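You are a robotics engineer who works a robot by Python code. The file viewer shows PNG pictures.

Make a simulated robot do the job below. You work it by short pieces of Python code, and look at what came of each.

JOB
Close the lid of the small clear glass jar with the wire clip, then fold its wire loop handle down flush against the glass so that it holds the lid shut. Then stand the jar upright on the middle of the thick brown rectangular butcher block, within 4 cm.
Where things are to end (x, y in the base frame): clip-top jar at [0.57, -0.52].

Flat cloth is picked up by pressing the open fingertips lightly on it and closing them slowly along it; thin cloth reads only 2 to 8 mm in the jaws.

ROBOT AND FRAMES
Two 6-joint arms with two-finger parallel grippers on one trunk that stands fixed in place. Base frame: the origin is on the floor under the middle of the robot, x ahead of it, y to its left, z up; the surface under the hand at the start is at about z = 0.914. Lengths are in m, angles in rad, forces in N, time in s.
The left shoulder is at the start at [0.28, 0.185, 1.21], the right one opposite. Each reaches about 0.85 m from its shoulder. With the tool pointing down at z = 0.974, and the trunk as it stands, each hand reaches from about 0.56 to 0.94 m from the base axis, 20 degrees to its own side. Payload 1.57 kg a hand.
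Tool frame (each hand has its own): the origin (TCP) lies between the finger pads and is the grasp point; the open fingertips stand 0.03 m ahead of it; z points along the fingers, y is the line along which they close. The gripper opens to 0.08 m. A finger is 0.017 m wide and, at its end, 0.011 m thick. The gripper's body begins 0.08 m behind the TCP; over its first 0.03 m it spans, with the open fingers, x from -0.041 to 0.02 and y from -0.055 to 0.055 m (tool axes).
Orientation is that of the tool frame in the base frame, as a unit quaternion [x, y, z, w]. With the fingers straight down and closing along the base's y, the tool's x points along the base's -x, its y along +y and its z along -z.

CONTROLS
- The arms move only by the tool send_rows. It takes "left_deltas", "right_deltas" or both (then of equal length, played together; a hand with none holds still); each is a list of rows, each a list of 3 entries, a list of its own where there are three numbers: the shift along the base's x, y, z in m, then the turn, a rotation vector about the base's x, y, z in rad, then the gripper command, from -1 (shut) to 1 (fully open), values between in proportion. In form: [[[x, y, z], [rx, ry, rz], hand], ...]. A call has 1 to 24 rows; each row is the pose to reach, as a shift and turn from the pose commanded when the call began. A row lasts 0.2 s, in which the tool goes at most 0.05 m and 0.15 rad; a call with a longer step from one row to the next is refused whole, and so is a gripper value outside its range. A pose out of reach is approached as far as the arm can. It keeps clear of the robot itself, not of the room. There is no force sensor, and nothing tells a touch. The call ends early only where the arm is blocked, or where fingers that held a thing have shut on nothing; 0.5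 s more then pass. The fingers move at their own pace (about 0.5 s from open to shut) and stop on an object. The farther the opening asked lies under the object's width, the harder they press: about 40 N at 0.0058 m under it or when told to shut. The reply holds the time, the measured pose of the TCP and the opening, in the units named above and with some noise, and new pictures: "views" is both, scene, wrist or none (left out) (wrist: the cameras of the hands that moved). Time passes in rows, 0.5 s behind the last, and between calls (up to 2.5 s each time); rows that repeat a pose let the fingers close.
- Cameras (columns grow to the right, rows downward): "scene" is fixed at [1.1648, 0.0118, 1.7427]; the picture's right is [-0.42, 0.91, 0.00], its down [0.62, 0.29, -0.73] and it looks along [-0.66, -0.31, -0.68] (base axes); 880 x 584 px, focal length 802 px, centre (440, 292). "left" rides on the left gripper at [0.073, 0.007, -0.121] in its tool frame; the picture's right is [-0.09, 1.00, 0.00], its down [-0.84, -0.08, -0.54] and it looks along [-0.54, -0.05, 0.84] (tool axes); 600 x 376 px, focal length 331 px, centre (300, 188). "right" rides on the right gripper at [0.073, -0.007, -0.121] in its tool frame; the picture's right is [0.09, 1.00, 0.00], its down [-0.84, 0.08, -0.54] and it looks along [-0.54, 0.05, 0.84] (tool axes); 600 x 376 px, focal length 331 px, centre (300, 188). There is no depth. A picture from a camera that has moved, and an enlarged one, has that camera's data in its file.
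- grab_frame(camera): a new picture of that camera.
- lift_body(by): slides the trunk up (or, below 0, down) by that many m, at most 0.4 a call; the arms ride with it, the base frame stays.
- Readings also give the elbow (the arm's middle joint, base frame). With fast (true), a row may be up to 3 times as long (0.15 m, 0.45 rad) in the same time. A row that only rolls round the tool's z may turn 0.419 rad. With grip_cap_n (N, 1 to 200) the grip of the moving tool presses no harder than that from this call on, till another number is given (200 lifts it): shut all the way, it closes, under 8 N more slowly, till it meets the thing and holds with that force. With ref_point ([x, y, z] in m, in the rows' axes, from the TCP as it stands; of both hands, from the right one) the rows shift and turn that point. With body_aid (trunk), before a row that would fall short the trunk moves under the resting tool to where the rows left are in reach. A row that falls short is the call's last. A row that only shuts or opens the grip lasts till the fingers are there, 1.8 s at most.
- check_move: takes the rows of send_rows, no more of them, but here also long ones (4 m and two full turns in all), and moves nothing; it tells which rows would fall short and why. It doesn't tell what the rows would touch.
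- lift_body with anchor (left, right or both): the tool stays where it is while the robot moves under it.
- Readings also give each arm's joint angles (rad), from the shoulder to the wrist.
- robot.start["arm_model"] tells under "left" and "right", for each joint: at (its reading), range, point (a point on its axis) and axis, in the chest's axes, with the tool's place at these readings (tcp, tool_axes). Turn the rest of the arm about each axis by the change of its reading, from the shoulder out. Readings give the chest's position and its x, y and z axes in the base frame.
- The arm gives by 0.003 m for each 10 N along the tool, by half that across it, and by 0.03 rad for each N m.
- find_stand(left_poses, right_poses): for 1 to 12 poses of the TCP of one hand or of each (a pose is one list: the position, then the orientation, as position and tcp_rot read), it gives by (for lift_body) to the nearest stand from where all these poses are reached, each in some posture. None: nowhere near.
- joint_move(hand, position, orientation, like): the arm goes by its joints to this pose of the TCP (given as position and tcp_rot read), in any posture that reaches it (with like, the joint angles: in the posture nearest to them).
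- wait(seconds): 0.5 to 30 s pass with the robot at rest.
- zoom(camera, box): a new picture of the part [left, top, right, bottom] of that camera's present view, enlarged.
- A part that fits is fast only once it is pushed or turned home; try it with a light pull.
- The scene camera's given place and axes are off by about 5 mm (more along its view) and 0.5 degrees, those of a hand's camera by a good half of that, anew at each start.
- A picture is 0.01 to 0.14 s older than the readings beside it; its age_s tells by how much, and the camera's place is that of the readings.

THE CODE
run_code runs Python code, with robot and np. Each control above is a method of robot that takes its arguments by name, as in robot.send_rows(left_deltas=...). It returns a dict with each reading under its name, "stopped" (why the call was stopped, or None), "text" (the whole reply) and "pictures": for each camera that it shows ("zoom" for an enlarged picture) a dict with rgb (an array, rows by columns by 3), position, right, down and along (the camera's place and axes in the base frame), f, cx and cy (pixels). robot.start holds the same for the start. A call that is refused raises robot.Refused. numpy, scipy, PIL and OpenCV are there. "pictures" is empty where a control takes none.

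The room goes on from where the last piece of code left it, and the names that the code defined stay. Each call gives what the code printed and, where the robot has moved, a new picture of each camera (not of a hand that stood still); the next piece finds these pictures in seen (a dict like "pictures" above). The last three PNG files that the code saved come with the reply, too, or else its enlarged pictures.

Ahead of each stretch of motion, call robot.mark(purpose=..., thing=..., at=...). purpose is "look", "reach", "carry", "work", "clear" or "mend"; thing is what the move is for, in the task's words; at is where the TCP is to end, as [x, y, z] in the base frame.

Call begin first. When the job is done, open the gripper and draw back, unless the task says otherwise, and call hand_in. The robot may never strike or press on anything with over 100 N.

Request:
begin()

```text
The code runs in /workdir/runs/start0.
t: 0.0
left_position: [0.6034, 0.0814, 1.2169]
left_tcp_rot: [0.0, 1.0, 0.0, 0.0]
left_finger_gap: 0.0799
left_joint angles: [-0.311, 0.079, 0.0, 1.934, 0.0, 1.129, 0.309]
left_elbow: [0.3361, 0.167, 1.5367]
right_position: [0.4325, -0.4277, 1.2972]
right_tcp_rot: [0.0, 1.0, 0.0, 0.0]
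right_finger_gap: 0.08
right_joint angles: [1.007, -0.126, 0.0, 1.881, 0.0, 1.384, -1.007]
right_elbow: [0.2739, -0.1816, 1.541]
trunk travel left (down, up): [-0.805, 0.185]
chest position: [0.2799, -0.0, 1.2085]
chest axes: [[1.0, -0.0002, -0.0001], [0.0002, 1.0, 0.0], [0.0001, 0.0, 1.0]]
at 0 s; pictures: scene, right, left
```

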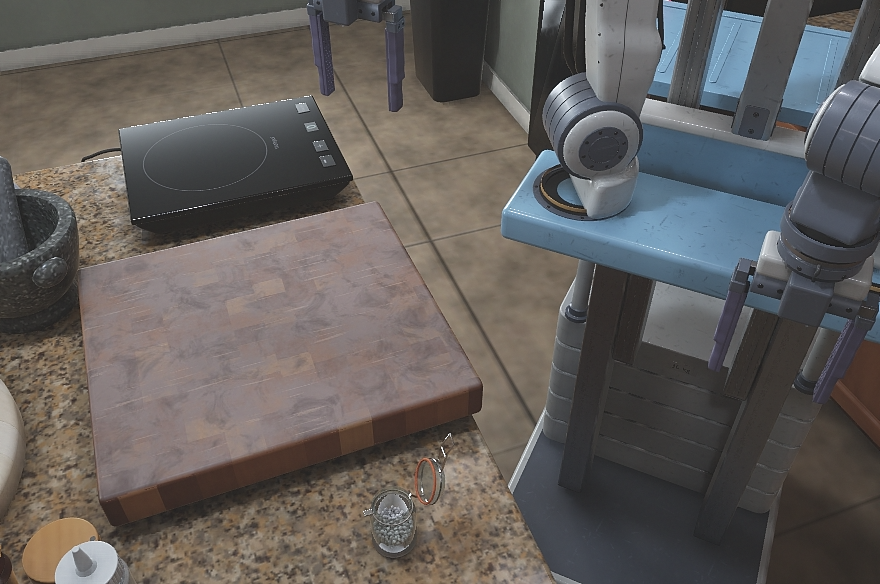

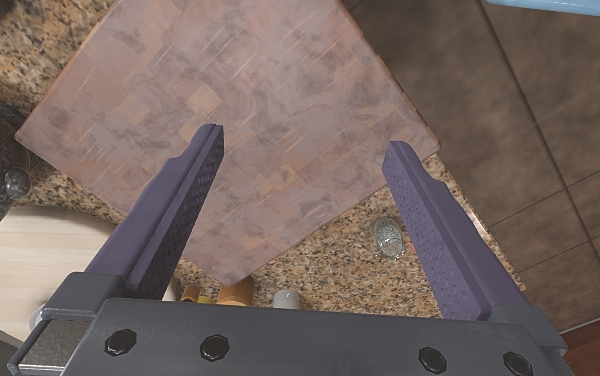

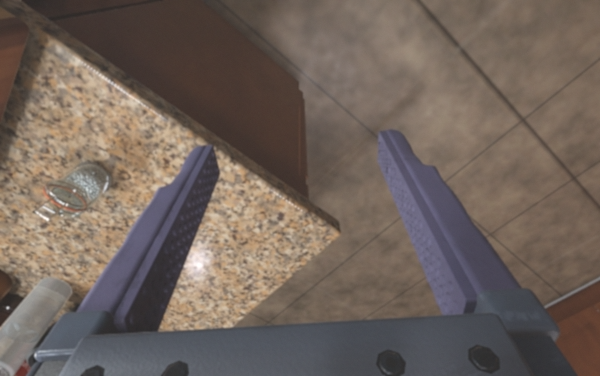

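```python
from PIL import Image
import json
print(robot.start.keys())
print(json.dumps(robot.start['arm_model'],default=lambda o:o.tolist()))
for k,p in robot.start['pictures'].items():
    print(k,{a:b for a,b in p.items() if a!='rgb'})
z=robot.zoom(camera='scene',box=[340,420,490,570]); zs=z['pictures']['zoom']; print({a:b for a,b in zs.items() if a!='rgb'}, zs['rgb'].shape)
z=robot.zoom(camera='left',box=[20,140,130,240]); zl=z['pictures']['zoom']
z=robot.zoom(camera='right',box=[350,200,430,275]); zr=z['pictures']['zoom']
print(z['text'])
```

```text
dict_keys(['stopped', 'text', 't', 'left_position', 'left_tcp_rot', 'left_finger_gap', 'left_joint angles', 'left_elbow', 'right_position', 'right_tcp_rot', 'right_finger_gap', 'right_joint angles', 'right_elbow', 'trunk travel left (down, up)', 'chest position', 'chest axes', 'pictures', 'arm_model'])
{"left": {"at": [-0.30997, 0.07854, 0.0, 1.93348, 0.0, 1.12923, 0.3098], "range": [[-1.95477, 1.95477], [-0.31416, 2.70526], [0.0, 0.0], [0.03491, 2.56563], [-2.86234, 2.86234], [-2.00713, 2.00713], [-3.00197, 3.00197]], "point": [[-0.0001, 0.185, -0.0999], [-0.0001, 0.185, 0.0001], [0.0073, 0.1827, 0.0984], [0.0581, 0.1664, 0.3249], [0.1529, 0.1361, 0.3172], [0.3235, 0.0814, 0.2326], [0.3236, 0.0814, 0.1626]], "axis": [[-0.0001, 0.0, 1.0], [0.305, 0.9524, 0.0], [0.0, 0.0, 0.0], [0.305, 0.9524, 0.0], [-0.8612, 0.2758, 0.427], [0.305, 0.9524, 0.0], [-0.0005, 0.0002, 1.0]], "slides": [false, false, false, false, false, false, false], "tcp": [0.3236, 0.0814, 0.0076], "tool_axes": [[-1.0, 0.0002, -0.0005], [0.0002, 1.0, -0.0002], [0.0005, -0.0002, -1.0]]}, "right": {"at": [1.00723, -0.12514, 0.0, 1.88181, -0.00017, 1.38492, -1.00705], "range": [[-1.95477, 1.95477], [-0.31416, 2.70526], [0.0, 0.0], [0.03491, 2.56563], [-2.86234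, 2.86234], [-2.00713, 2.00713], [-3.00197, 3.00197]], "point": [[-0.0001, -0.185, -0.0999], [-0.0001, -0.185, 0.0001], [-0.0067, -0.1746, 0.0979], [-0.0032, -0.1801, 0.3306], [0.0493, -0.2631, 0.3482], [0.1533, -0.4277, 0.3116], [0.1533, -0.4277, 0.2416]], "axis": [[0.0001, 0.0, -1.0], [0.8454, 0.5341, 0.0], [0.0, 0.0, 0.0], [0.8454, 0.5341, 0.0], [0.5249, -0.8308, -0.1849], [0.8454, 0.5342, -0.0001], [-0.0001, 0.0, -1.0]], "slides": [false, false, false, false, false, false, false], "tcp": [0.1533, -0.4277, 0.0866], "tool_axes": [[-1.0, 0.0002, 0.0001], [0.0002, 1.0, 0.0], [-0.0001, 0.0, -1.0]]}}
scene {'position': array([1.1648, 0.0118, 1.7427]), 'right': array([-0.4205,  0.9073,  0.    ]), 'down': array([ 0.6198,  0.2872, -0.7303]), 'along': array([-0.6626, -0.3071, -0.6831]), 'f': 802.3, 'cx': 440.0, 'cy': 292.0, 'age_s': 0.05}
right {'position': array([ 0.3607, -0.4335,  1.4169]), 'right': array([-0.0929,  0.9957,  0.0011]), 'down': array([0.8374, 0.0776, 0.541 ]), 'along': array([ 0.5386,  0.0512, -0.841 ]), 'f': 330.7, 'cx': 300.0, 'cy': 188.0, 'age_s': 0.026}
left {'position': array([0.5299, 0.0888, 1.3363]), 'right': array([9.240e-02, 9.957e-01, 5.000e-04]), 'down': array([ 0.8372, -0.078 ,  0.5413]), 'along': array([ 0.5391, -0.0496, -0.8408]), 'f': 330.7, 'cx': 300.0, 'cy': 188.0, 'age_s': 0.048}
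{'position': array([1.1648, 0.0118, 1.7427]), 'right': array([-0.4205,  0.9073,  0.    ]), 'down': array([ 0.6198,  0.2872, -0.7303]), 'along': array([-0.6626, -0.3071, -0.6831]), 'f': 3123.5, 'cx': 537.3, 'cy': -498.3, 'age_s': 0.05} (584, 880, 3)
5.01 times; it has an f, cx and cy of its own
at 0 s; pictures: 002_zoom.png, 003_zoom.png, 004_zoom.png
```

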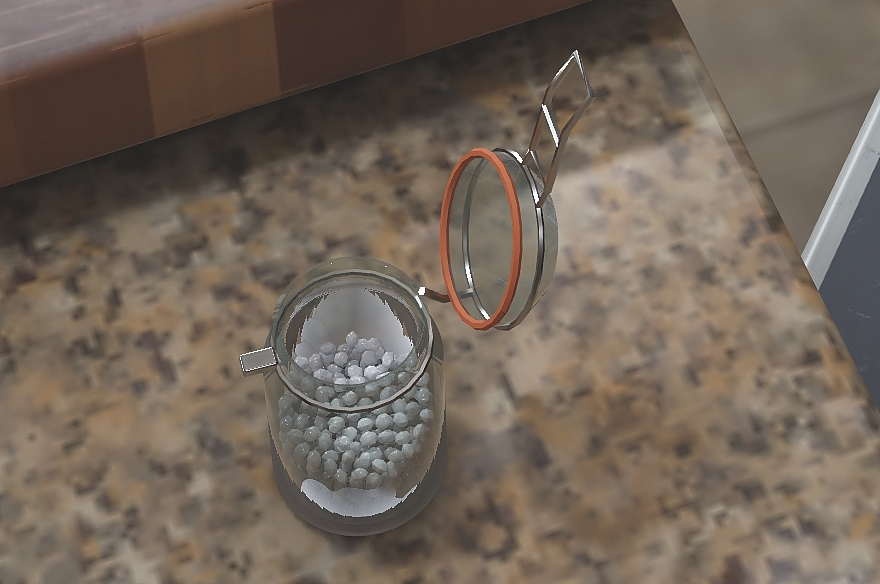

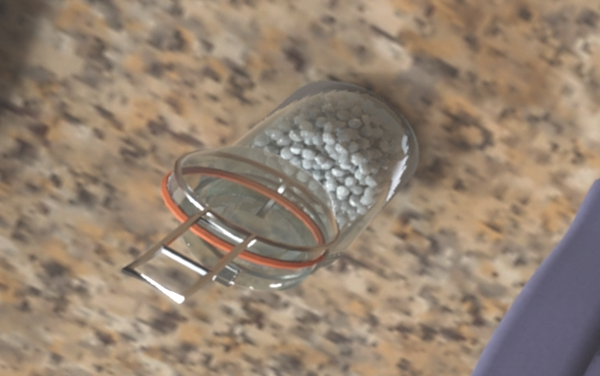

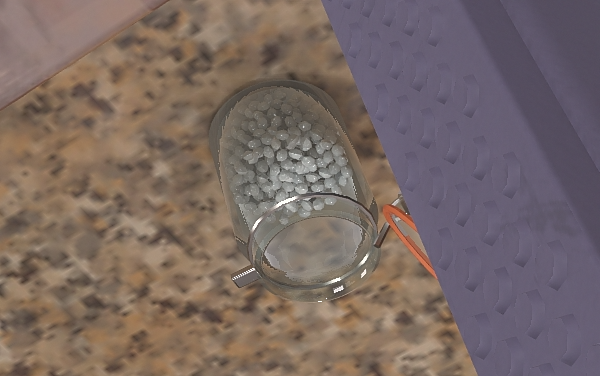

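```python
def Z(cam,box):
    return robot.zoom(camera=cam,box=box)['pictures']['zoom']
def ray(p,u,v):
    d=p['along']+p['right']*(u-p['cx'])/p['f']+p['down']*(v-p['cy'])/p['f']
    return np.array(p['position']),d/np.linalg.norm(d)
def onz(p,u,v,z):
    o,d=ray(p,u,v); return o+d*(z-o[2])/d[2]
def tri(*obs):
    A=np.zeros((3,3));b=np.zeros(3);R=[]
    for p,u,v in obs:
        o,d=ray(p,u,v);M=np.eye(3)-np.outer(d,d);A+=M;b+=M@o;R.append((o,M))
    x=np.linalg.solve(A,b)
    return x,[round(float(np.linalg.norm(M@(x-o))),4) for o,M in R]
def proj(p,X):
    d=np.array(X)-p['position']; w=d@p['along']
    return np.stack([p['cx']+p['f']*(d@p['right'])/w,p['cy']+p['f']*(d@p['down'])/w],-1)
np.set_printoptions(precision=4,suppress=True)
zs2=Z('scene',[380,425,490,515])
zs3=Z('scene',[340,475,450,565])
zl2=Z('left',[25,165,115,228])
print('catch tip',tri((zs,242,362),(zr,235,282)))
print('mouth centre',tri((zs,352,335),(zr,315,249)))
print('loop corner a',tri((zs,577,52),(zl,124,270)))
print('loop corner b',tri((zs,594,97),(zl,183,302)))
for nm,uv in dict(a=(377,202),b=(482,381),c=(101,503),d=(79,268)).items(): print(nm,onz(robot.start['pictures']['scene'],*uv,0.955))
S=robot.start['pictures']['scene'];R0=robot.start['pictures']['right'];L0=robot.start['pictures']['left']
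print(tri((S,482,381),(R0,440,146)),tri((S,101,503),(R0,229,286)),tri((S,79,268),(R0,15,137)))
```

```text
catch tip (array([ 0.7744, -0.2565,  0.9809]), [0.0022, 0.0022])
mouth centre (array([ 0.7547, -0.2324,  0.9823]), [0.0023, 0.0023])
loop corner a (array([ 0.7025, -0.1917,  1.0727]), [0.0014, 0.0014])
loop corner b (array([ 0.714 , -0.1816,  1.0728]), [0.0013, 0.0013])
a [ 0.2488 -0.5261  0.955 ]
b [ 0.5299 -0.223   0.955 ]
c [ 0.8751 -0.5417  0.955 ]
d [ 0.5788 -0.8506  0.955 ]
(array([ 0.5498, -0.2136,  0.9814]), [0.002, 0.002]) (array([ 0.883 , -0.5248,  0.9769]), [0.0012, 0.0012]) (array([ 0.5948, -0.8258,  0.9757]), [0.0014, 0.0014])
at 0 s; pictures: 005_zoom.png, 006_zoom.png, 007_zoom.png
```

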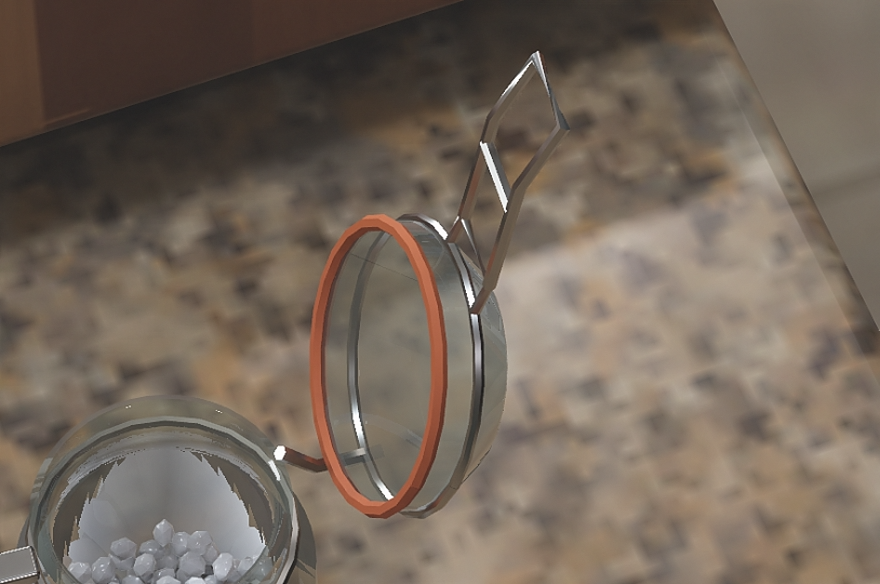

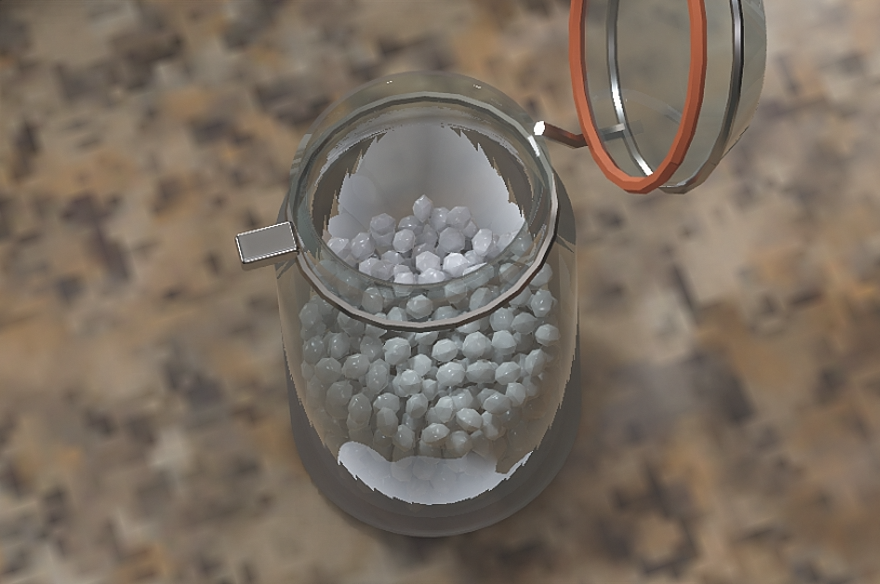

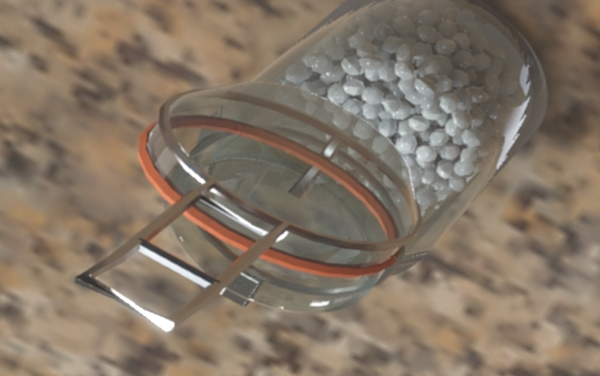

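```python
pts={'ca':[(zs2,537,55),(zl2,79,280)],'cb':[(zs2,567,128),(zl2,170,327)],
'xa':[(zs2,484,143),(zl2,138,243)],'xb':[(zs2,510,210),(zl2,217,285)],
'pa':[(zs2,451,240),(zl2,212,184)],'pb':[(zs2,475,310),(zl2,285,228)],
'h':[(zs2,279,453),(zl2,296,193),(zr,377,245)],
'h2':[(zs2,365,455),(zl2,334,140)],
'catch':[(zs3,240,250),(zl2,234,299),(zr,235,282)],
}
for k,v in pts.items(): print(k,tri(*v))
print('counter corner',onz(L0,340,232,0.914),onz(L0,40,10,0.914),onz(S,475,425,0.914),onz(S,555,583,0.914))
a=Z('scene',[660,180,880,420]); b=Z('scene',[270,0,450,120]); c=Z('scene',[0,440,220,584])
```

```text
ca (array([ 0.7027, -0.1919,  1.0726]), [0.0014, 0.0014])
cb (array([ 0.7136, -0.1818,  1.0725]), [0.0014, 0.0014])
xa (array([ 0.7087, -0.1983,  1.0529]), [0.0014, 0.0014])
xb (array([ 0.7188, -0.1891,  1.053 ]), [0.0013, 0.0013])
pa (array([ 0.7124, -0.2025,  1.0284]), [0.0013, 0.0013])
pb (array([ 0.7232, -0.1933,  1.0287]), [0.0014, 0.0014])
h (array([ 0.7385, -0.2186,  0.9942]), [0.0032, 0.0028, 0.0031])
h2 (array([ 0.7296, -0.2112,  0.9854]), [0.0023, 0.0023])
catch (array([ 0.7728, -0.2576,  0.981 ]), [0.0029, 0.0029, 0.0028])
counter corner [0.8934 0.122  0.914 ] [ 0.5358 -0.2059  0.914 ] [ 0.569  -0.2148  0.914 ] [ 0.7294 -0.0519  0.914 ]
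at 0 s; pictures: 008_zoom.png, 009_zoom.png, 010_zoom.png
```

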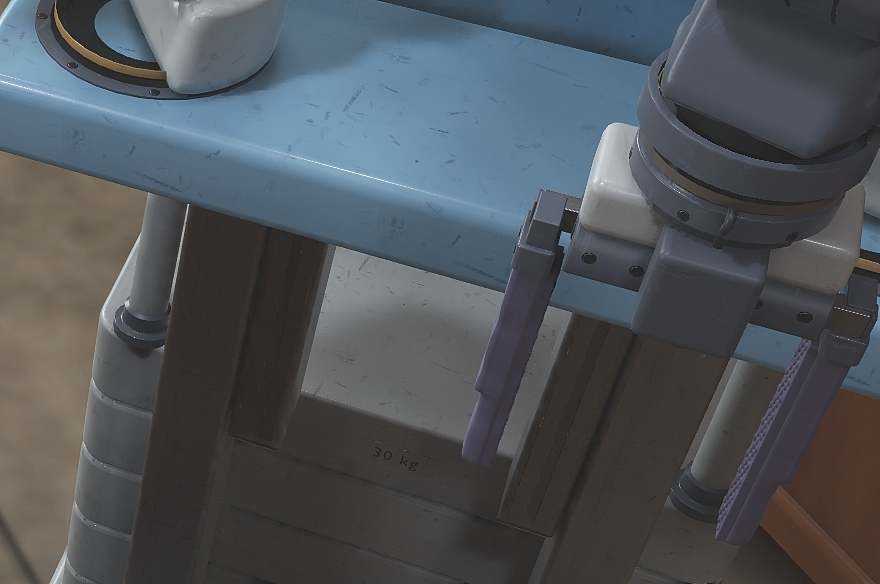

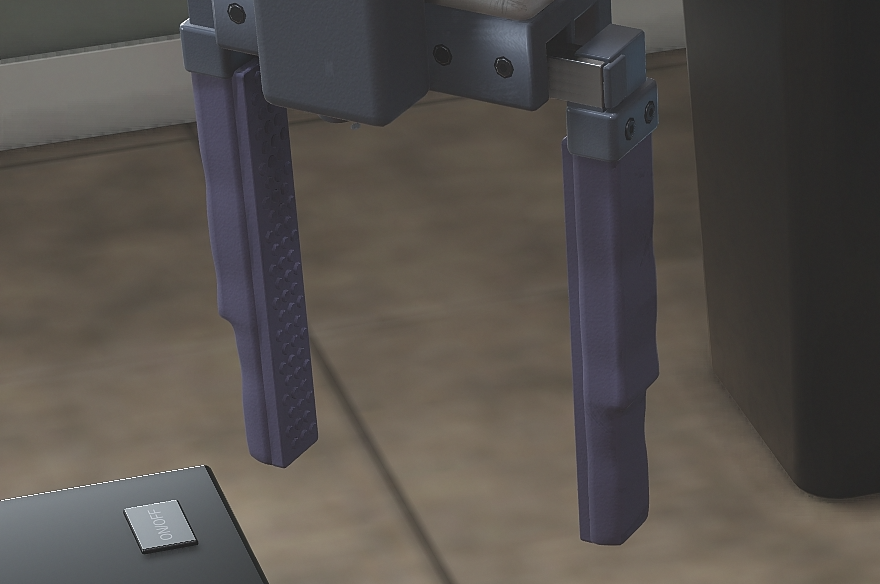

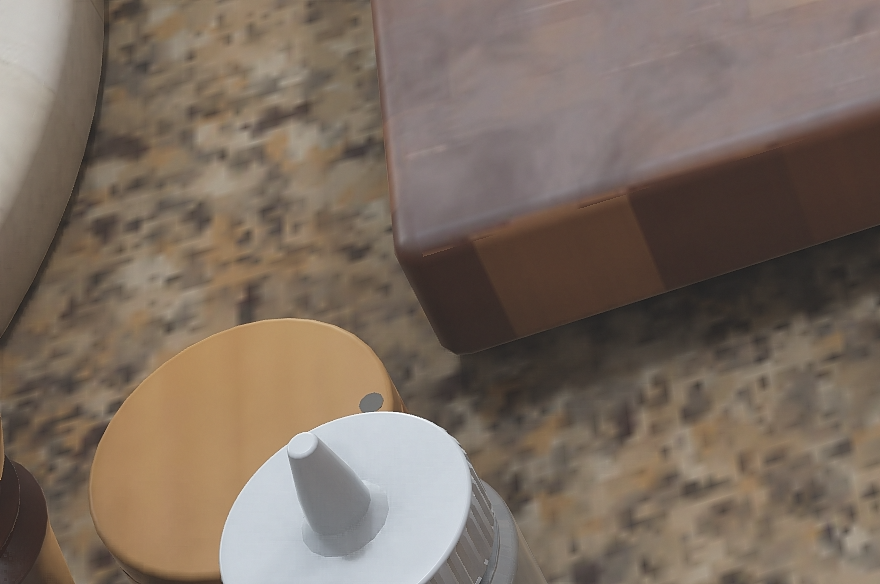

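```python
import cv2
from scipy.spatial.transform import Rotation as Rot
from scipy.optimize import least_squares
def topdown(p,x0,x1,y0,y1,z,res=0.001):
    xs=np.arange(x0,x1,res);ys=np.arange(y0,y1,res)
    X,Y=np.meshgrid(xs,ys,indexing='ij');P=np.stack([X,Y,np.full_like(X,z)],-1)
    uv=proj(p,P).astype(np.float32)-0.5
    return cv2.remap(np.ascontiguousarray(p['rgb']),uv[...,0],uv[...,1],cv2.INTER_LINEAR)
zf_l=a; zf_r=b
Sg=Z('scene',[130,304,560,584]); Lg=Z('left',[0,60,300,330]); Rg=Z('right',[230,140,530,328])
ims=[topdown(p,0.55,1.0,-0.55,-0.03,0.914) for p in (Sg,Lg,Rg)]
Image.fromarray(np.hstack(ims)).save('td.png')
for nm,p,tcp in (('l',zf_l,robot.start['left_position']),('r',zf_r,robot.start['right_position'])):
    for sy in (-1,1):
        for sx in (-1,1):
            print(nm,sy,sx,proj(p,np.array(tcp)+[sx*0.0085,sy*0.04,-0.03]))
```

```text
l -1 -1 [504.655  432.1265]
l -1 1 [496.3466 462.479 ]
l 1 -1 [724.0809 499.5309]
l 1 1 [718.9556 531.996 ]
r -1 -1 [328.3743 409.0525]
r -1 1 [293.1175 440.3013]
r 1 -1 [617.2662 478.1535]
r 1 1 [584.5851 511.0699]
at 0 s; pictures: td.png
```

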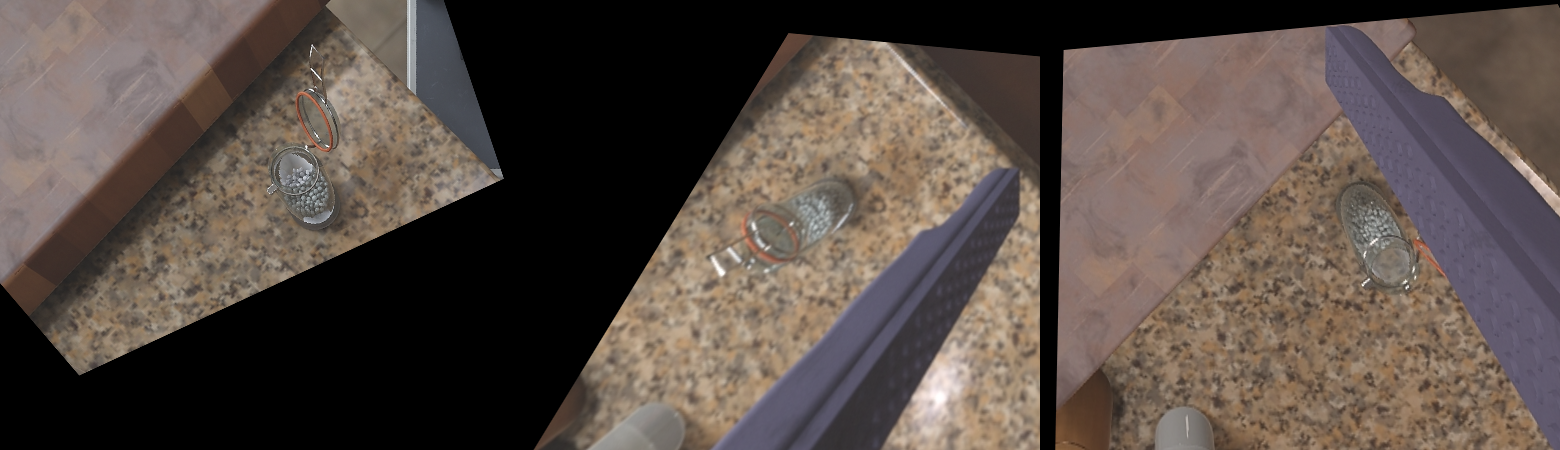

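```python
def matches(pa,pb,x0,x1,y0,y1,z,res=0.001,w=18,s=22,thr=0.75,step=25):
    A=cv2.cvtColor(topdown(pa,x0,x1,y0,y1,z,res),cv2.COLOR_RGB2GRAY).astype(np.float32)
    B=cv2.cvtColor(topdown(pb,x0,x1,y0,y1,z,res),cv2.COLOR_RGB2GRAY).astype(np.float32)
    mA=A>0;mB=B>0
    f=lambda I:cv2.GaussianBlur(I,(0,0),1.2)-cv2.GaussianBlur(I,(0,0),8)
    A=f(A);B=f(B);out=[]
    for i in range(w+s,A.shape[0]-w-s,step):
        for j in range(w+s,A.shape[1]-w-s,step):
            if not mA[i-w:i+w+1,j-w:j+w+1].all() or not mB[i-w:i+w+1,j-w:j+w+1].all(): continue
            r=cv2.matchTemplate(B[i-w-s:i+w+s+1,j-w-s:j+w+s+1],A[i-w:i+w+1,j-w:j+w+1],cv2.TM_CCOEFF_NORMED)
            k,l=np.unravel_index(r.argmax(),r.shape)
            if r[k,l]<thr or k in(0,2*s) or l in (0,2*s): continue
            r2=r.copy(); r2[max(0,k-4):k+5,max(0,l-4):l+5]=0
            if r2.max()>0.75*r[k,l]: continue
            dk=(r[k-1,l]-r[k+1,l])/(2*(r[k-1,l]-2*r[k,l]+r[k+1,l]));dl=(r[k,l-1]-r[k,l+1])/(2*(r[k,l-1]-2*r[k,l]+r[k,l+1]))
            Pa=np.array([x0+i*res,y0+j*res,z]);Pb=Pa+np.array([k+dk-s,l+dl-s,0])*res
            out.append((proj(pa,Pa),proj(pb,Pb),Pa,Pb-Pa))
    return out
mSL=matches(Sg,Lg,0.55,1.0,-0.55,-0.03,0.914);mSR=matches(Sg,Rg,0.55,1.0,-0.55,-0.03,0.914);mLR=matches(Lg,Rg,0.55,1.0,-0.55,-0.03,0.914)
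for m in (mSL,mSR,mLR): 
    d=np.array([x[3] for x in m]);print(len(m),d.mean(0),d.std(0))
fl1=Z('left',[160,130,260,193]);fl2=Z('left',[350,115,450,178]);fr1=Z('right',[160,110,260,173]);fr2=Z('right',[355,125,455,188])
Image.fromarray(np.vstack([np.hstack([fl1['rgb'],fl2['rgb']]),np.hstack([fr1['rgb'],fr2['rgb']])])).save('f.png')
for nm,ps,tcp in (('l',(fl1,fl2),robot.start['left_position']),('r',(fr1,fr2),robot.start['right_position'])):
    for p,sy in zip(ps,(-1,1)):
        for sx in (-1,1):
            print(nm,sy,sx,proj(p,np.array(tcp)+[sx*0.0085,sy*0.04,-0.03]))
```

```text
32 [-0.0058 -0.0022  0.    ] [0.0004 0.0005 0.    ]
19 [-0.0029  0.0033  0.    ] [0.0003 0.0004 0.    ]
41 [0.0031 0.0058 0.    ] [0.0004 0.0002 0.    ]
l -1 -1 [337.4146  70.6545]
l -1 1 [382.0214 248.4912]
l 1 -1 [179.6852  75.833 ]
l 1 1 [172.1572 262.4591]
r -1 -1 [336.9118  83.3663]
r -1 1 [345.6482 272.1336]
r 1 -1 [154.2972  78.9934]
r 1 1 [110.4382 258.7071]
at 0 s; pictures: f.png
```

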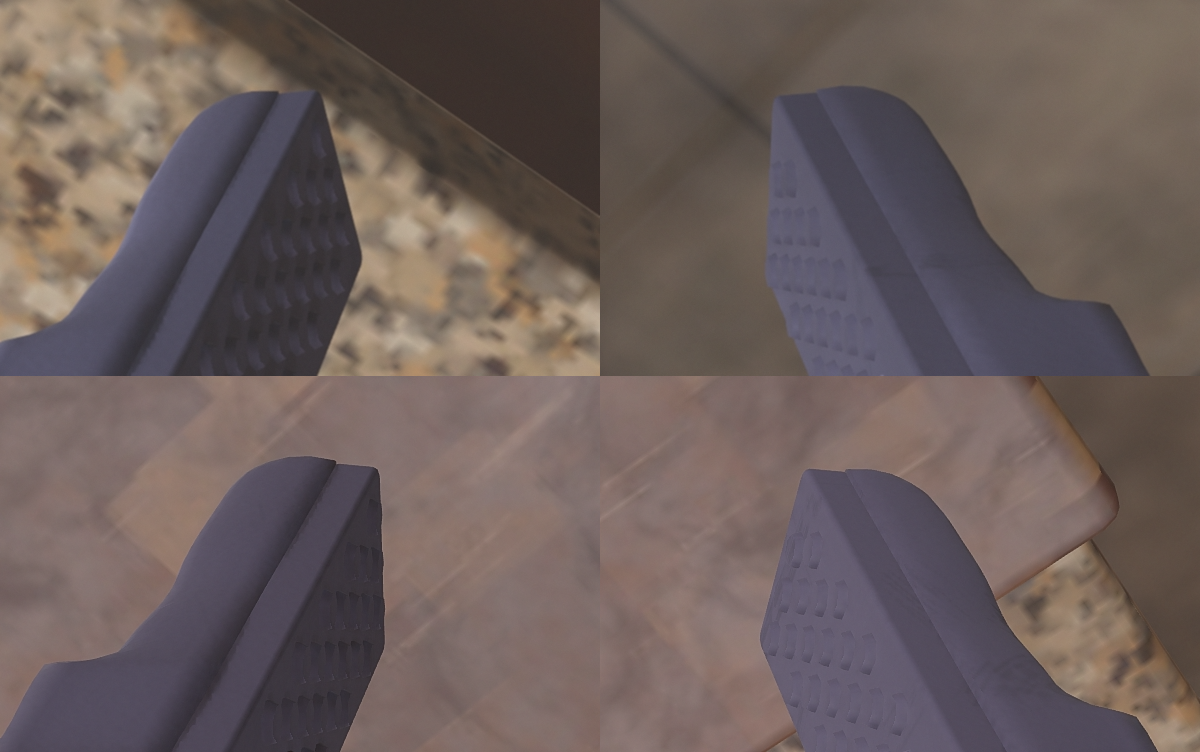

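```python
def corr(p,c):
    R=np.stack([p['right'],p['down'],p['along']],1); U,_,Vt=np.linalg.svd(R);R=U@Vt
    R2=R@Rot.from_rotvec(c[3:]).as_matrix()
    q=dict(p);q['position']=p['position']+R@c[:3];q['right'],q['down'],q['along']=R2.T
    return q
TL=np.array(robot.start['left_position']);TR=np.array(robot.start['right_position'])
known=[('L',fl1,TL,-1,-1,320,90),('L',fl1,TL,-1,1,363,261),('L',fl2,TL,1,-1,175,96),('L',fl2,TL,1,1,165,275),
('R',fr1,TR,-1,-1,379,91),('R',fr1,TR,-1,1,385,272),('R',fr2,TR,1,-1,204,93),('R',fr2,TR,1,1,160,265),
('S',zf_r,TR,-1,-1,318,440),('S',zf_r,TR,-1,1,284,468),('S',zf_r,TR,1,1,581,541),('S',zf_l,TL,-1,1,487,467),('S',zf_l,TL,1,1,716,540)]
mB=matches(S,R0,0.35,0.8,-0.78,-0.3,0.978,res=0.0015,w=20,s=12,thr=0.7,step=25);print(len(mB))
def res(x):
    C={'S':x[:6],'L':x[6:12],'R':x[12:18]};zc,zb,hw,tip=x[18:22];r=[]
    r+=list(C['S']/[.003,.003,.005,.006,.006,.006])+list(C['L']/[.002,.002,.003,.004,.004,.004])+list(C['R']/[.002,.002,.003,.004,.004,.004])
    r+=[(zc-0.914)/0.001,(hw-0.0083)/0.0003,(tip-0.03)/0.001]
    for k,p,T,sy,sx,u,v in known:
        r+=list((proj(corr(p,C[k]),T+[sx*hw,sy*0.04,-tip])-[u,v])/4)
    for m,(ka,pa),(kb,pb),z in ((mSL,('S',Sg),('L',Lg),zc),(mSR,('S',Sg),('R',Rg),zc),(mLR,('L',Lg),('R',Rg),zc),(mB,('S',S),('R',R0),zb)):
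        qa,qb=corr(pa,C[ka]),corr(pb,C[kb])
        for ua,ub,_,_ in m: r+=list((onz(qa,*ua,z)-onz(qb,*ub,z))[:2]/0.0005)
    return np.array(r)
sol=least_squares(res,np.r_[np.zeros(18),0.914,0.978,0.0083,0.03],loss='soft_l1',x_scale=0.003)
x=sol.x;print(x[:18].reshape(3,6),x[18:],np.sqrt((sol.fun**2).mean()));print(sol.fun[21:47])
CS,CL,CR=x[:6],x[6:12],x[12:18]
def cam(p):
    if np.linalg.norm(p['position']-S['position'])<0.01: return corr(p,CS)
    if np.linalg.norm(p['position']-L0['position'])<0.01: return corr(p,CL)
    return corr(p,CR)
P3={}
for k,v in pts.items(): 
    P3[k],e=tri(*[(cam(p),u,w) for p,u,w in v]);print(k,P3[k],e)
cs=[onz(cam(S),*uv,x[19]) for uv in ((377,202),(482,381),(101,503),(79,268))];print(cs,np.mean(cs,0))
```

```text
48
[[ 0.0012  0.0032 -0.0006  0.0086  0.001   0.    ]
 [ 0.001  -0.0011  0.0007  0.0002 -0.0002 -0.0012]
 [-0.0035  0.0004  0.0004  0.0043 -0.0008 -0.0036]] [0.9138 0.9847 0.0082 0.0294] 0.5355437977634587
[ 0.8285 -0.1672  0.9998 -0.159  -0.9425 -0.0882 -0.1908  0.0369  0.5683
  0.2726  0.425   0.5242 -0.7587 -0.4249 -1.0264 -0.1281  0.5122 -2.2725
  0.5512 -1.8532 -1.0448 -2.5757  1.1364  0.5174 -0.4526 -0.4331]
ca [ 0.7002 -0.1898  1.0747] [0.0003, 0.0003]
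cb [ 0.711  -0.1798  1.0746] [0.0003, 0.0003]
xa [ 0.7062 -0.1963  1.0553] [0.0004, 0.0004]
xb [ 0.7162 -0.187   1.0552] [0.0004, 0.0004]
pa [ 0.7098 -0.2004  1.031 ] [0.0005, 0.0005]
pb [ 0.7205 -0.1912  1.0313] [0.0003, 0.0003]
h [ 0.736  -0.2198  0.9934] [0.0004, 0.0004, 0.0001]
h2 [ 0.7269 -0.209   0.9883] [0.0005, 0.0005]
catch [ 0.7702 -0.2588  0.9803] [0.0002, 0.0003, 0.0002]
[array([ 0.2707, -0.51  ,  0.9847]), array([ 0.5465, -0.2149,  0.9847]), array([ 0.8806, -0.522 ,  0.9847]), array([ 0.5921, -0.8234,  0.9847])] [ 0.5725 -0.5176  0.9847]
at 0 s; pictures: none, as the robot has not moved
```

```python
ring_s=[(430,97),(340,127),(294,215),(325,292),(420,328),(510,295),(554,215),(520,128)]
ring_r=[(250,245),(270,210),(315,194),(358,205),(378,240)]
def rr(x):
    r=[]
    for p,L in ((zs3,ring_s),(zr,ring_r)):
        for uv in L: r.append(np.linalg.norm(onz(cam(p),*uv,x[2])[:2]-x[:2])-x[3])
    return r
s=least_squares(rr,[0.75,-0.235,0.98,0.022]);print(s.x,s.fun)
J=np.r_[s.x[:2],0.914]
f=P3['catch']-(P3['ca']+P3['cb'])/2;f[2]=0;f/=np.linalg.norm(f);print(f,np.degrees(np.arctan2(f[1],f[0])))
f=J-(P3['ca']+P3['cb'])/2;f[2]=0;f/=np.linalg.norm(f);print(f,np.degrees(np.arctan2(f[1],f[0])))
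ez=np.array([0,0,1.]);n=np.cross(ez,f)
def W(u,v,z): return J+u*f+v*n+z*ez
def U(X): d=np.array(X)-J; return np.array([d@f,d@n,d[2]])
for k in P3: print(k,U(P3[k]))
def circ(r,z): return np.array([W(r*np.cos(t),r*np.sin(t),z) for t in np.linspace(0,2*np.pi,60)])
def draw(p,curves,name=None):
    im=np.ascontiguousarray(p['rgb']).copy()
    for c in curves:
        uv=proj(p,c); cv2.polylines(im,[np.round((uv-0.5)*16).astype(np.int32)],False,(0,255,0),1,cv2.LINE_AA,4)
    if name: Image.fromarray(im).save(name)
    return im
cv=[circ(0.025,0.003),circ(0.025,0.055),circ(s.x[3],s.x[2]-0.914),circ(0.021,0.076)]
for i,p in enumerate((zs3,zr,zl)): draw(cam(p),cv,f'o{i}.png')
print('block corner bottom',onz(cam(c),458,354,0.914),[onz(cam(c),404,256,z) for z in (0.975,0.98,0.985)])
```

```text
[ 0.7496 -0.2352  0.9788  0.0221] [-0.0001 -0.0001 -0.0004 -0.      0.0001 -0.0002 -0.0003  0.0002  0.0001
  0.0006  0.0001 -0.0006  0.0008]
[ 0.6579 -0.7531  0.    ] -48.8574005887194
[ 0.6576 -0.7534  0.    ] -48.88317468457497
ca [-0.0666 -0.0074  0.1607]
cb [-0.0671  0.0074  0.1606]
xa [-0.0579 -0.0071  0.1413]
xb [-0.0582  0.0066  0.1412]
pa [-0.0524 -0.0071  0.117 ]
pb [-0.0522  0.007   0.1173]
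h [-0.0205 -0.0001  0.0794]
h2 [-0.0346  0.0001  0.0743]
catch [0.0314 0.     0.0663]
block corner bottom [ 0.8715 -0.5362  0.914 ] [array([ 0.8759, -0.5298,  0.975 ]), array([ 0.8778, -0.5263,  0.98  ]), array([ 0.8797, -0.5227,  0.985 ])]
at 0 s; pictures: o0.png, o1.png, o2.png
```

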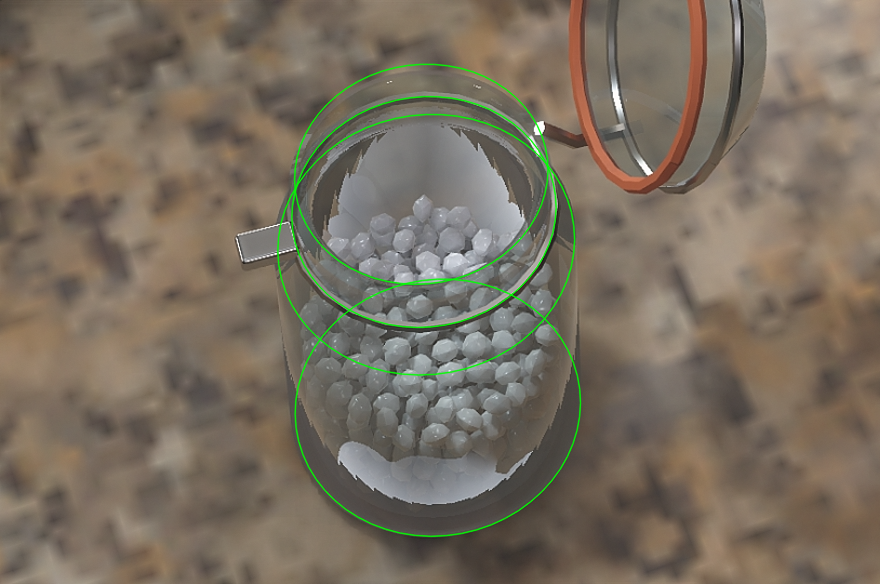

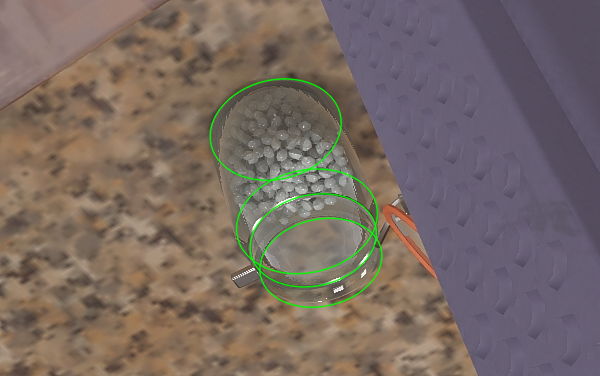

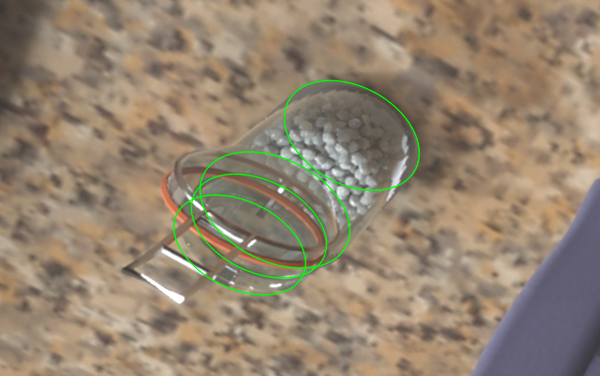

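```python
def lidcirc(u,z,a,r,N=200):
    t=np.linspace(0,2*np.pi,N)
    return np.array([W(u+r*np.cos(k)*np.cos(a),r*np.sin(k),z+r*np.cos(k)*np.sin(a)) for k in t])
def orange(p):
    I=p['rgb'].astype(int);m=(I[...,0]>1.55*I[...,1])&(I[...,0]>1.8*I[...,2])&(I[...,0]>120)
    m=cv2.morphologyEx(m.astype(np.uint8),cv2.MORPH_OPEN,np.ones((3,3)))
    v,u=np.nonzero(m);return np.c_[u,v][::15]+0.5
O=[(cam(p),orange(p)) for p in (zs2,zl2,zr)];print([len(o[1]) for o in O])
def fr(x,O):
    c=lidcirc(*x,N=500);return np.concatenate([np.linalg.norm(o[:,None]-proj(p,c)[None],axis=2).min(1) for p,o in O if len(o)])
g=least_squares(fr,[-0.037,0.098,np.radians(110),0.021],args=(O,),loss='soft_l1',f_scale=6,x_scale=[.001,.001,.02,.001],diff_step=1e-3).x;print(g,np.degrees(g[2]))
O2=[(cam(zs2),np.array([(410,218),(447,240),(470,290),(478,360),(465,460),(425,513),(385,495),(357,420),(352,350)])),(cam(zl2),np.array([(163,115),(178,160),(212,188),(285,230),(370,249),(410,232),(405,190),(334,137),(250,100),(190,92)]))]
w=least_squares(fr,[-0.043,0.096,np.radians(110),0.022],args=(O2,),x_scale=[.001,.001,.02,.001],diff_step=1e-3).x;print(w,np.degrees(w[2]))
for zc in (0.073,0.075,0.077):
    a_=g[2];Rm=np.array([[np.cos(a_),-np.sin(a_)],[np.sin(a_),np.cos(a_)]])
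    H=np.linalg.solve(np.eye(2)-Rm,g[:2]-Rm@[0,zc]);print('H',H)
    for k in ('pa','xa','ca','h','h2'): print('  ',k,H+Rm.T@(U(P3[k])[[0,2]]-H))
    print('  wire',H+Rm.T@(w[:2]-H))
nn=np.array([-np.sin(g[2]),np.cos(g[2])])
for i,p in enumerate((zs2,zl2)): draw(cam(p),[lidcirc(*g),lidcirc(*w),lidcirc(*(g[:2]+0.012*nn),g[2],0.02)],f'o{i}.png')
```

```text
[519, 175, 53]
[-0.0371  0.0984  1.9548  0.023 ] 112.00040037084472
[-0.0436  0.0958  1.9423  0.0238] 111.28384695598626
H [-0.0271  0.0732]
   pa [0.023  0.0801]
   xa [0.0475 0.0762]
   ca [0.0688 0.077 ]
   h [-0.0239  0.0647]
   h2 [-0.0232  0.0797]
  wire [0.0001 0.08  ]
H [-0.0265  0.0742]
   pa [0.023  0.0821]
   xa [0.0475 0.0782]
   ca [0.0688 0.079 ]
   h [-0.0239  0.0667]
   h2 [-0.0232  0.0817]
  wire [0.0001 0.082 ]
H [-0.0258  0.0752]
   pa [0.023  0.0841]
   xa [0.0475 0.0802]
   ca [0.0688 0.081 ]
   h [-0.0239  0.0687]
   h2 [-0.0232  0.0837]
  wire [0.0001 0.084 ]
at 0 s; pictures: o0.png, o1.png
```

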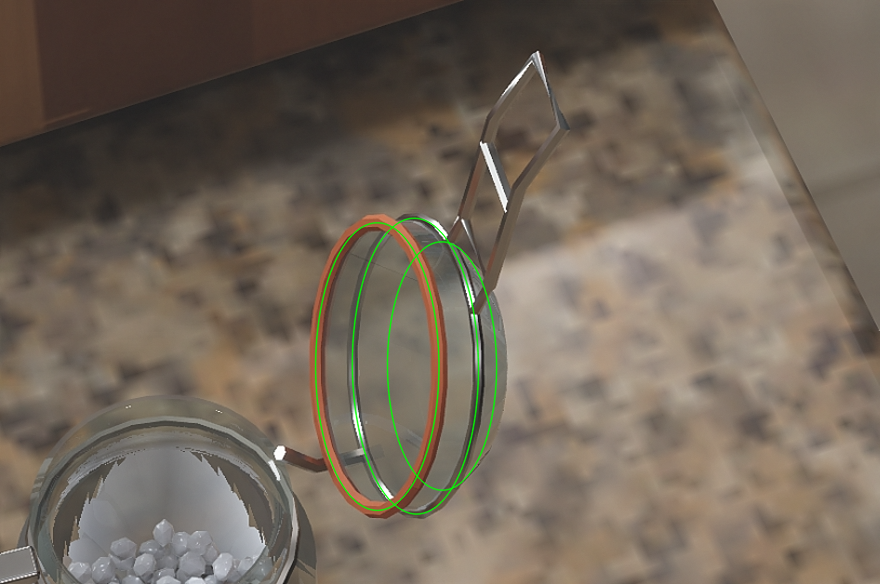

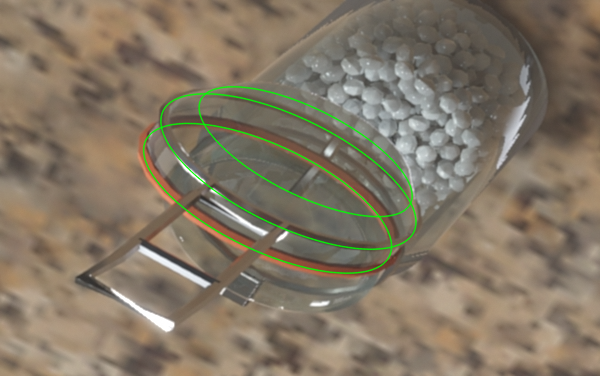

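```python
AM=robot.start['arm_model'];CH=np.array(robot.start['chest position'])
def fk(h,q,ch=None,allp=False):
    m=AM[h];ch=CH if ch is None else ch
    R=np.eye(3);t=np.zeros(3);Ps=[]
    for i in range(7):
        ax=np.array(m['axis'][i],float);p=np.array(m['point'][i]);Ps.append(R@p+t+ch)
        if np.linalg.norm(ax)<.5: continue
        Ri=Rot.from_rotvec(ax/np.linalg.norm(ax)*(q[i]-m['at'][i])).as_matrix()
        t=t+R@(p-Ri@p);R=R@Ri
    P=R@np.array(m['tcp'])+t+ch;Q=Rot.from_matrix(R@np.array(m['tool_axes']).T)
    return (P,Q,Ps) if allp else (P,Q)
def ik(h,P,Q,q0,ch=None):
    def r(q):
        p,o=fk(h,q,ch);return np.r_[p-P,0.2*(o*Q.inv()).as_rotvec(),q[2]]
    s=least_squares(r,q0);return s.x,np.abs(s.fun).max()
def ori(az,tilt,roll=0):
    az,tilt=np.radians([az,tilt]);d=np.array([np.cos(az),np.sin(az),0])
    z=d*np.cos(tilt)-ez*np.sin(tilt);x=d*np.sin(tilt)+ez*np.cos(tilt)
    return Rot.from_matrix(np.c_[x,np.cross(z,x),z])*Rot.from_rotvec([0,0,np.radians(roll)])
for az in (-35,-49,-55,-60,-65):
    Q=ori(az,18);P=W(0,0,0.033)-0.012*Q.apply([0,0,1])
    for q0 in ([-.6,1,0,1.8,2.5,1,0],[-.6,1,0,1.8,-2.5,1,0]):
        print(az,*ik('left',P,Q,q0))
for az in (-55,-80,-85,-90):
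    Q=ori(az,18);P=np.array([.571,-.519,0.985+0.033])-0.012*Q.apply([0,0,1])
    print('place',az,*ik('left',P,Q,[-1,1,0,1.2,-2.5,1,0]))
for u,z in ((-0.08,0.11),(0,0.11),(0.07,0.09),(0.04,0.055)):
    print('R',*ik('right',W(u,-0.012,z),ori(41.1,37),[.4,.5,0,2,1.5,1,-1]))
```

```text
-35 [-0.7957  1.1839 -0.      1.7687  3.342   1.0712 -0.0392] 1.370095725761189e-08
-35 [-0.7957  1.1839  0.      1.7687 -2.9412  1.0712 -0.0392] 3.982734697594026e-09
-49 [-0.6608  1.1842 -0.      1.7675  2.9305  1.0707  0.0417] 5.4936055704501996e-12
-49 [-0.6608  1.1842  0.      1.7675 -3.3526  1.0707  0.0417] 3.2929214910382143e-13
-55 [-0.6055  1.1903  0.      1.7404  2.7535  1.0601  0.0835] 1.1335377081422848e-13
-55 [-0.6055  1.1903  0.      1.7404 -3.5297  1.0601  0.0835] 1.6585288697967826e-11
-60 [-0.5626  1.1986  0.      1.7058  2.6051  1.0494  0.1268] 1.3988810110276972e-14
-60 [-0.5626  1.1986 -0.      1.7058 -3.6781  1.0494  0.1268] 3.2888924916818496e-10
-65 [-0.5233  1.21    0.      1.6603  2.4562  1.0399  0.1794] 7.327471962526033e-15
-65 [-0.5233  1.21    0.      1.6603 -3.827   1.0399  0.1794] 5.09206987686639e-09
place -55 [-1.2688  1.2355 -0.      1.1697 -2.5843  0.5782 -0.3826] 4.715637880181589e-10
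place -80 [-1.0892  1.2353 -0.      1.1702 -3.696   0.5779  0.3809] 5.007105841059456e-14
place -85 [-1.0557  1.256  -0.      1.1199 -3.9084  0.6052  0.5302] 3.77642361826247e-12
place -90 [-1.0244  1.285   0.      1.0501 -4.1108  0.643   0.6762] 2.526645559441931e-10
R [ 0.4019  0.6643 -0.      2.3723  1.9463  0.8829  0.1224] 1.823950213086789e-09
R [ 0.4964  0.743  -0.      2.0928  1.6838  0.8528  0.3839] 1.055243981085141e-08
R [ 0.5524  0.8936 -0.      1.8011  1.5097  0.8698  0.5706] 1.1479706074624119e-13
R [0.5306 0.9458 0.     1.8941 1.6538 0.8634 0.3798] 1.9761969838327786e-14
at 0 s; pictures: none, as the robot has not moved
```

```python
QL=ori(-58,16);dL=np.array([np.cos(np.radians(-58)),np.sin(np.radians(-58)),0])
GL=W(0,0,0.034)-0.014*QL.apply([0,0,1]);preL=GL-0.065*dL+0.012*ez
QR=ori(41.1,37);eoff=QR.apply([-0.0085,0,0.03])
def ER(u,v,z): return W(u,v,z)-eoff
preR=ER(-0.068,-0.05,0.115)
qL1,e=ik('left',preL,QL,[-.6,1,0,1.8,2.5,1,0]);print(qL1,e,preL,GL)
qR1,e=ik('right',preR,QR,[.4,.5,0,2,1.5,1,-1]);print(qR1,e,preR)
st=robot.start
cmd={h:(np.array(st[h+'_position']),Rot.from_quat(st[h+'_tcp_rot'])) for h in('left','right')}
def jpath(h,q0,q1,N,P0,P1):
    ts=np.linspace(0,1,400);Fs=[fk(h,np.array(q0)+(q1-np.array(q0))*t) for t in ts]
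    L=np.r_[0,np.cumsum([max(np.linalg.norm(b[0]-a[0])/0.05,(b[1]*a[1].inv()).magnitude()/0.15) for a,b in zip(Fs,Fs[1:])])]
    print(h,'rows needed',L[-1]);out=[]
    for t in np.interp(np.arange(1,N+1)/N*L[-1],L,ts):
        P,Q,Ps=fk(h,np.array(q0)+(q1-np.array(q0))*t,allp=True);out.append((P,Q));print(round(t,2),P,Q.apply([0,0,1]),'wrist',Ps[5])
    return out
pL=jpath('left',st['left_joint angles'],qL1,24,cmd['left'][0],preL)
pR=jpath('right',st['right_joint angles'],qR1,24,cmd['right'][0],preR)
print((QL*cmd['left'][1].inv()).magnitude(),(QR*cmd['right'][1].inv()).magnitude())
```

```text
[-0.4977  1.1322 -0.      1.9795  2.6224  1.2656  0.0156] 5.669908986760674e-13 [ 0.708  -0.1687  0.9639] [ 0.7424 -0.2238  0.9519]
[ 0.5991  0.551  -0.      2.4156  1.6906  0.8924  0.2181] 8.017457697739871e-09 [ 0.653  -0.2292  1.0538]
left rows needed 17.09817272293907
0.04 [0.5948 0.0594 1.2024] [-0.0728 -0.0734 -0.9946] wrist [0.6112 0.0759 1.4262]
0.08 [0.5865 0.0376 1.1909] [-0.1417 -0.1475 -0.9789] wrist [0.6184 0.0707 1.4111]
0.12 [0.5788 0.0158 1.1811] [-0.2055 -0.2216 -0.9532] wrist [0.625  0.0657 1.3956]
0.16 [ 0.5718 -0.0058  1.173 ] [-0.2629 -0.2955 -0.9185] wrist [0.631  0.0607 1.3797]
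0.2 [ 0.5659 -0.027   1.1664] [-0.3125 -0.3685 -0.8756] wrist [0.6362 0.0558 1.3634]
0.24 [ 0.5613 -0.0479  1.161 ] [-0.3532 -0.4401 -0.8256] wrist [0.6408 0.0511 1.3467]
0.28 [ 0.5583 -0.0682  1.1565] [-0.384  -0.5099 -0.7698] wrist [0.6447 0.0465 1.3297]
0.32 [ 0.5569 -0.0878  1.1527] [-0.4039 -0.5773 -0.7096] wrist [0.6478 0.0421 1.3124]
0.36 [ 0.5574 -0.1065  1.1493] [-0.4124 -0.6417 -0.6466] wrist [0.6502 0.0379 1.2948]
0.4 [ 0.5598 -0.1241  1.1459] [-0.4091 -0.7025 -0.5824] wrist [0.6519 0.0339 1.2769]
0.44 [ 0.5641 -0.1406  1.1422] [-0.3936 -0.759  -0.5186] wrist [0.6527 0.0301 1.2589]
0.49 [ 0.5703 -0.1557  1.1378] [-0.3663 -0.8106 -0.4569] wrist [0.6528 0.0267 1.2406]
0.53 [ 0.5784 -0.1692  1.1324] [-0.3274 -0.8566 -0.3989] wrist [0.6521 0.0235 1.2222]
0.57 [ 0.588  -0.1809  1.1258] [-0.2777 -0.8961 -0.3462] wrist [0.6506 0.0207 1.2037]
0.61 [ 0.5991 -0.1907  1.1177] [-0.2181 -0.9287 -0.3   ] wrist [0.6482 0.0182 1.1852]
0.66 [ 0.6113 -0.1984  1.1078] [-0.1498 -0.9535 -0.2616] wrist [0.6451 0.0161 1.1667]
0.7 [ 0.6244 -0.2038  1.0961] [-0.0742 -0.9699 -0.2319] wrist [0.6412 0.0144 1.1482]
0.74 [ 0.638  -0.2068  1.0824] [ 0.0069 -0.9774 -0.2114] wrist [0.6365 0.0131 1.1299]
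0.78 [ 0.6516 -0.2073  1.0667] [ 0.0918 -0.9754 -0.2005] wrist [0.6311 0.0122 1.1118]
0.83 [ 0.665  -0.205   1.0491] [ 0.1786 -0.9636 -0.199 ] wrist [0.6249 0.0118 1.0939]
0.87 [ 0.6777 -0.2001  1.0298] [ 0.2656 -0.9417 -0.2067] wrist [0.618  0.0118 1.0763]
0.91 [ 0.6893 -0.1923  1.009 ] [ 0.3508 -0.9096 -0.2227] wrist [0.6104 0.0123 1.0591]
0.96 [ 0.6995 -0.1819  0.9869] [ 0.4326 -0.8673 -0.2461] wrist [0.6022 0.0133 1.0423]
1.0 [ 0.708  -0.1687  0.9639] [ 0.5094 -0.8152 -0.2756] wrist [0.5934 0.0148 1.0259]
right rows needed 17.731647667735817
0.05 [ 0.4553 -0.4155  1.2784] [ 0.0521  0.0746 -0.9959] wrist [ 0.4435 -0.4323  1.5025]
0.1 [ 0.4755 -0.4025  1.2632] [ 0.0986  0.1483 -0.984 ] wrist [ 0.4533 -0.4359  1.4846]
0.15 [ 0.4943 -0.3891  1.2497] [ 0.1414  0.218  -0.9657] wrist [ 0.4625 -0.4382  1.4669]
0.2 [ 0.5117 -0.3758  1.2377] [ 0.1809  0.2826 -0.942 ] wrist [ 0.4709 -0.4394  1.4496]
0.24 [ 0.5278 -0.3628  1.2269] [ 0.2177  0.3416 -0.9143] wrist [ 0.4788 -0.4396  1.4327]
0.29 [ 0.5427 -0.3502  1.2173] [ 0.252   0.3947 -0.8836] wrist [ 0.4859 -0.439   1.4161]
0.33 [ 0.5564 -0.3382  1.2084] [ 0.2844  0.4416 -0.851 ] wrist [ 0.4924 -0.4375  1.3999]
0.38 [ 0.5692 -0.3268  1.2002] [ 0.315   0.4823 -0.8174] wrist [ 0.4983 -0.4353  1.3841]
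0.42 [ 0.581  -0.3162  1.1924] [ 0.3442  0.517  -0.7838] wrist [ 0.5036 -0.4325  1.3687]
0.46 [ 0.5919 -0.3063  1.1848] [ 0.372   0.5457 -0.7509] wrist [ 0.5082 -0.4291  1.3538]
0.5 [ 0.6019 -0.2972  1.1774] [ 0.3985  0.5689 -0.7194] wrist [ 0.5123 -0.4252  1.3392]
0.54 [ 0.6111 -0.2888  1.1699] [ 0.4239  0.5868 -0.6899] wrist [ 0.5157 -0.4208  1.3251]
0.58 [ 0.6195 -0.2811  1.1623] [ 0.4482  0.5997 -0.663 ] wrist [ 0.5186 -0.416   1.3115]
0.62 [ 0.627  -0.2741  1.1544] [ 0.4712  0.608  -0.639 ] wrist [ 0.521  -0.4108  1.2982]
0.66 [ 0.6337 -0.2676  1.1463] [ 0.4929  0.6122 -0.6183] wrist [ 0.5228 -0.4054  1.2854]
0.7 [ 0.6395 -0.2618  1.1378] [ 0.5132  0.6126 -0.6011] wrist [ 0.5241 -0.3996  1.273 ]
0.74 [ 0.6445 -0.2565  1.1288] [ 0.5319  0.6096 -0.5878] wrist [ 0.5248 -0.3936  1.2611]
0.78 [ 0.6486 -0.2516  1.1194] [ 0.5488  0.6037 -0.5783] wrist [ 0.5251 -0.3874  1.2495]
0.82 [ 0.6518 -0.2471  1.1096] [ 0.5638  0.5951 -0.5727] wrist [ 0.525  -0.381   1.2384]
0.85 [ 0.6541 -0.243   1.0992] [ 0.5766  0.5843 -0.5711] wrist [ 0.5243 -0.3745  1.2277]
0.89 [ 0.6554 -0.2392  1.0885] [ 0.587   0.5716 -0.5733] wrist [ 0.5233 -0.3678  1.2175]
0.93 [ 0.6556 -0.2357  1.0773] [ 0.5949  0.5573 -0.5793] wrist [ 0.5218 -0.3611  1.2077]
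0.96 [ 0.6548 -0.2324  1.0657] [ 0.5999  0.5417 -0.5889] wrist [ 0.5199 -0.3542  1.1983]
1.0 [ 0.653  -0.2292  1.0538] [ 0.6018  0.525  -0.6018] wrist [ 0.5176 -0.3474  1.1893]
2.346437118320338 2.5024828642923644
at 0 s; pictures: none, as the robot has not moved
```

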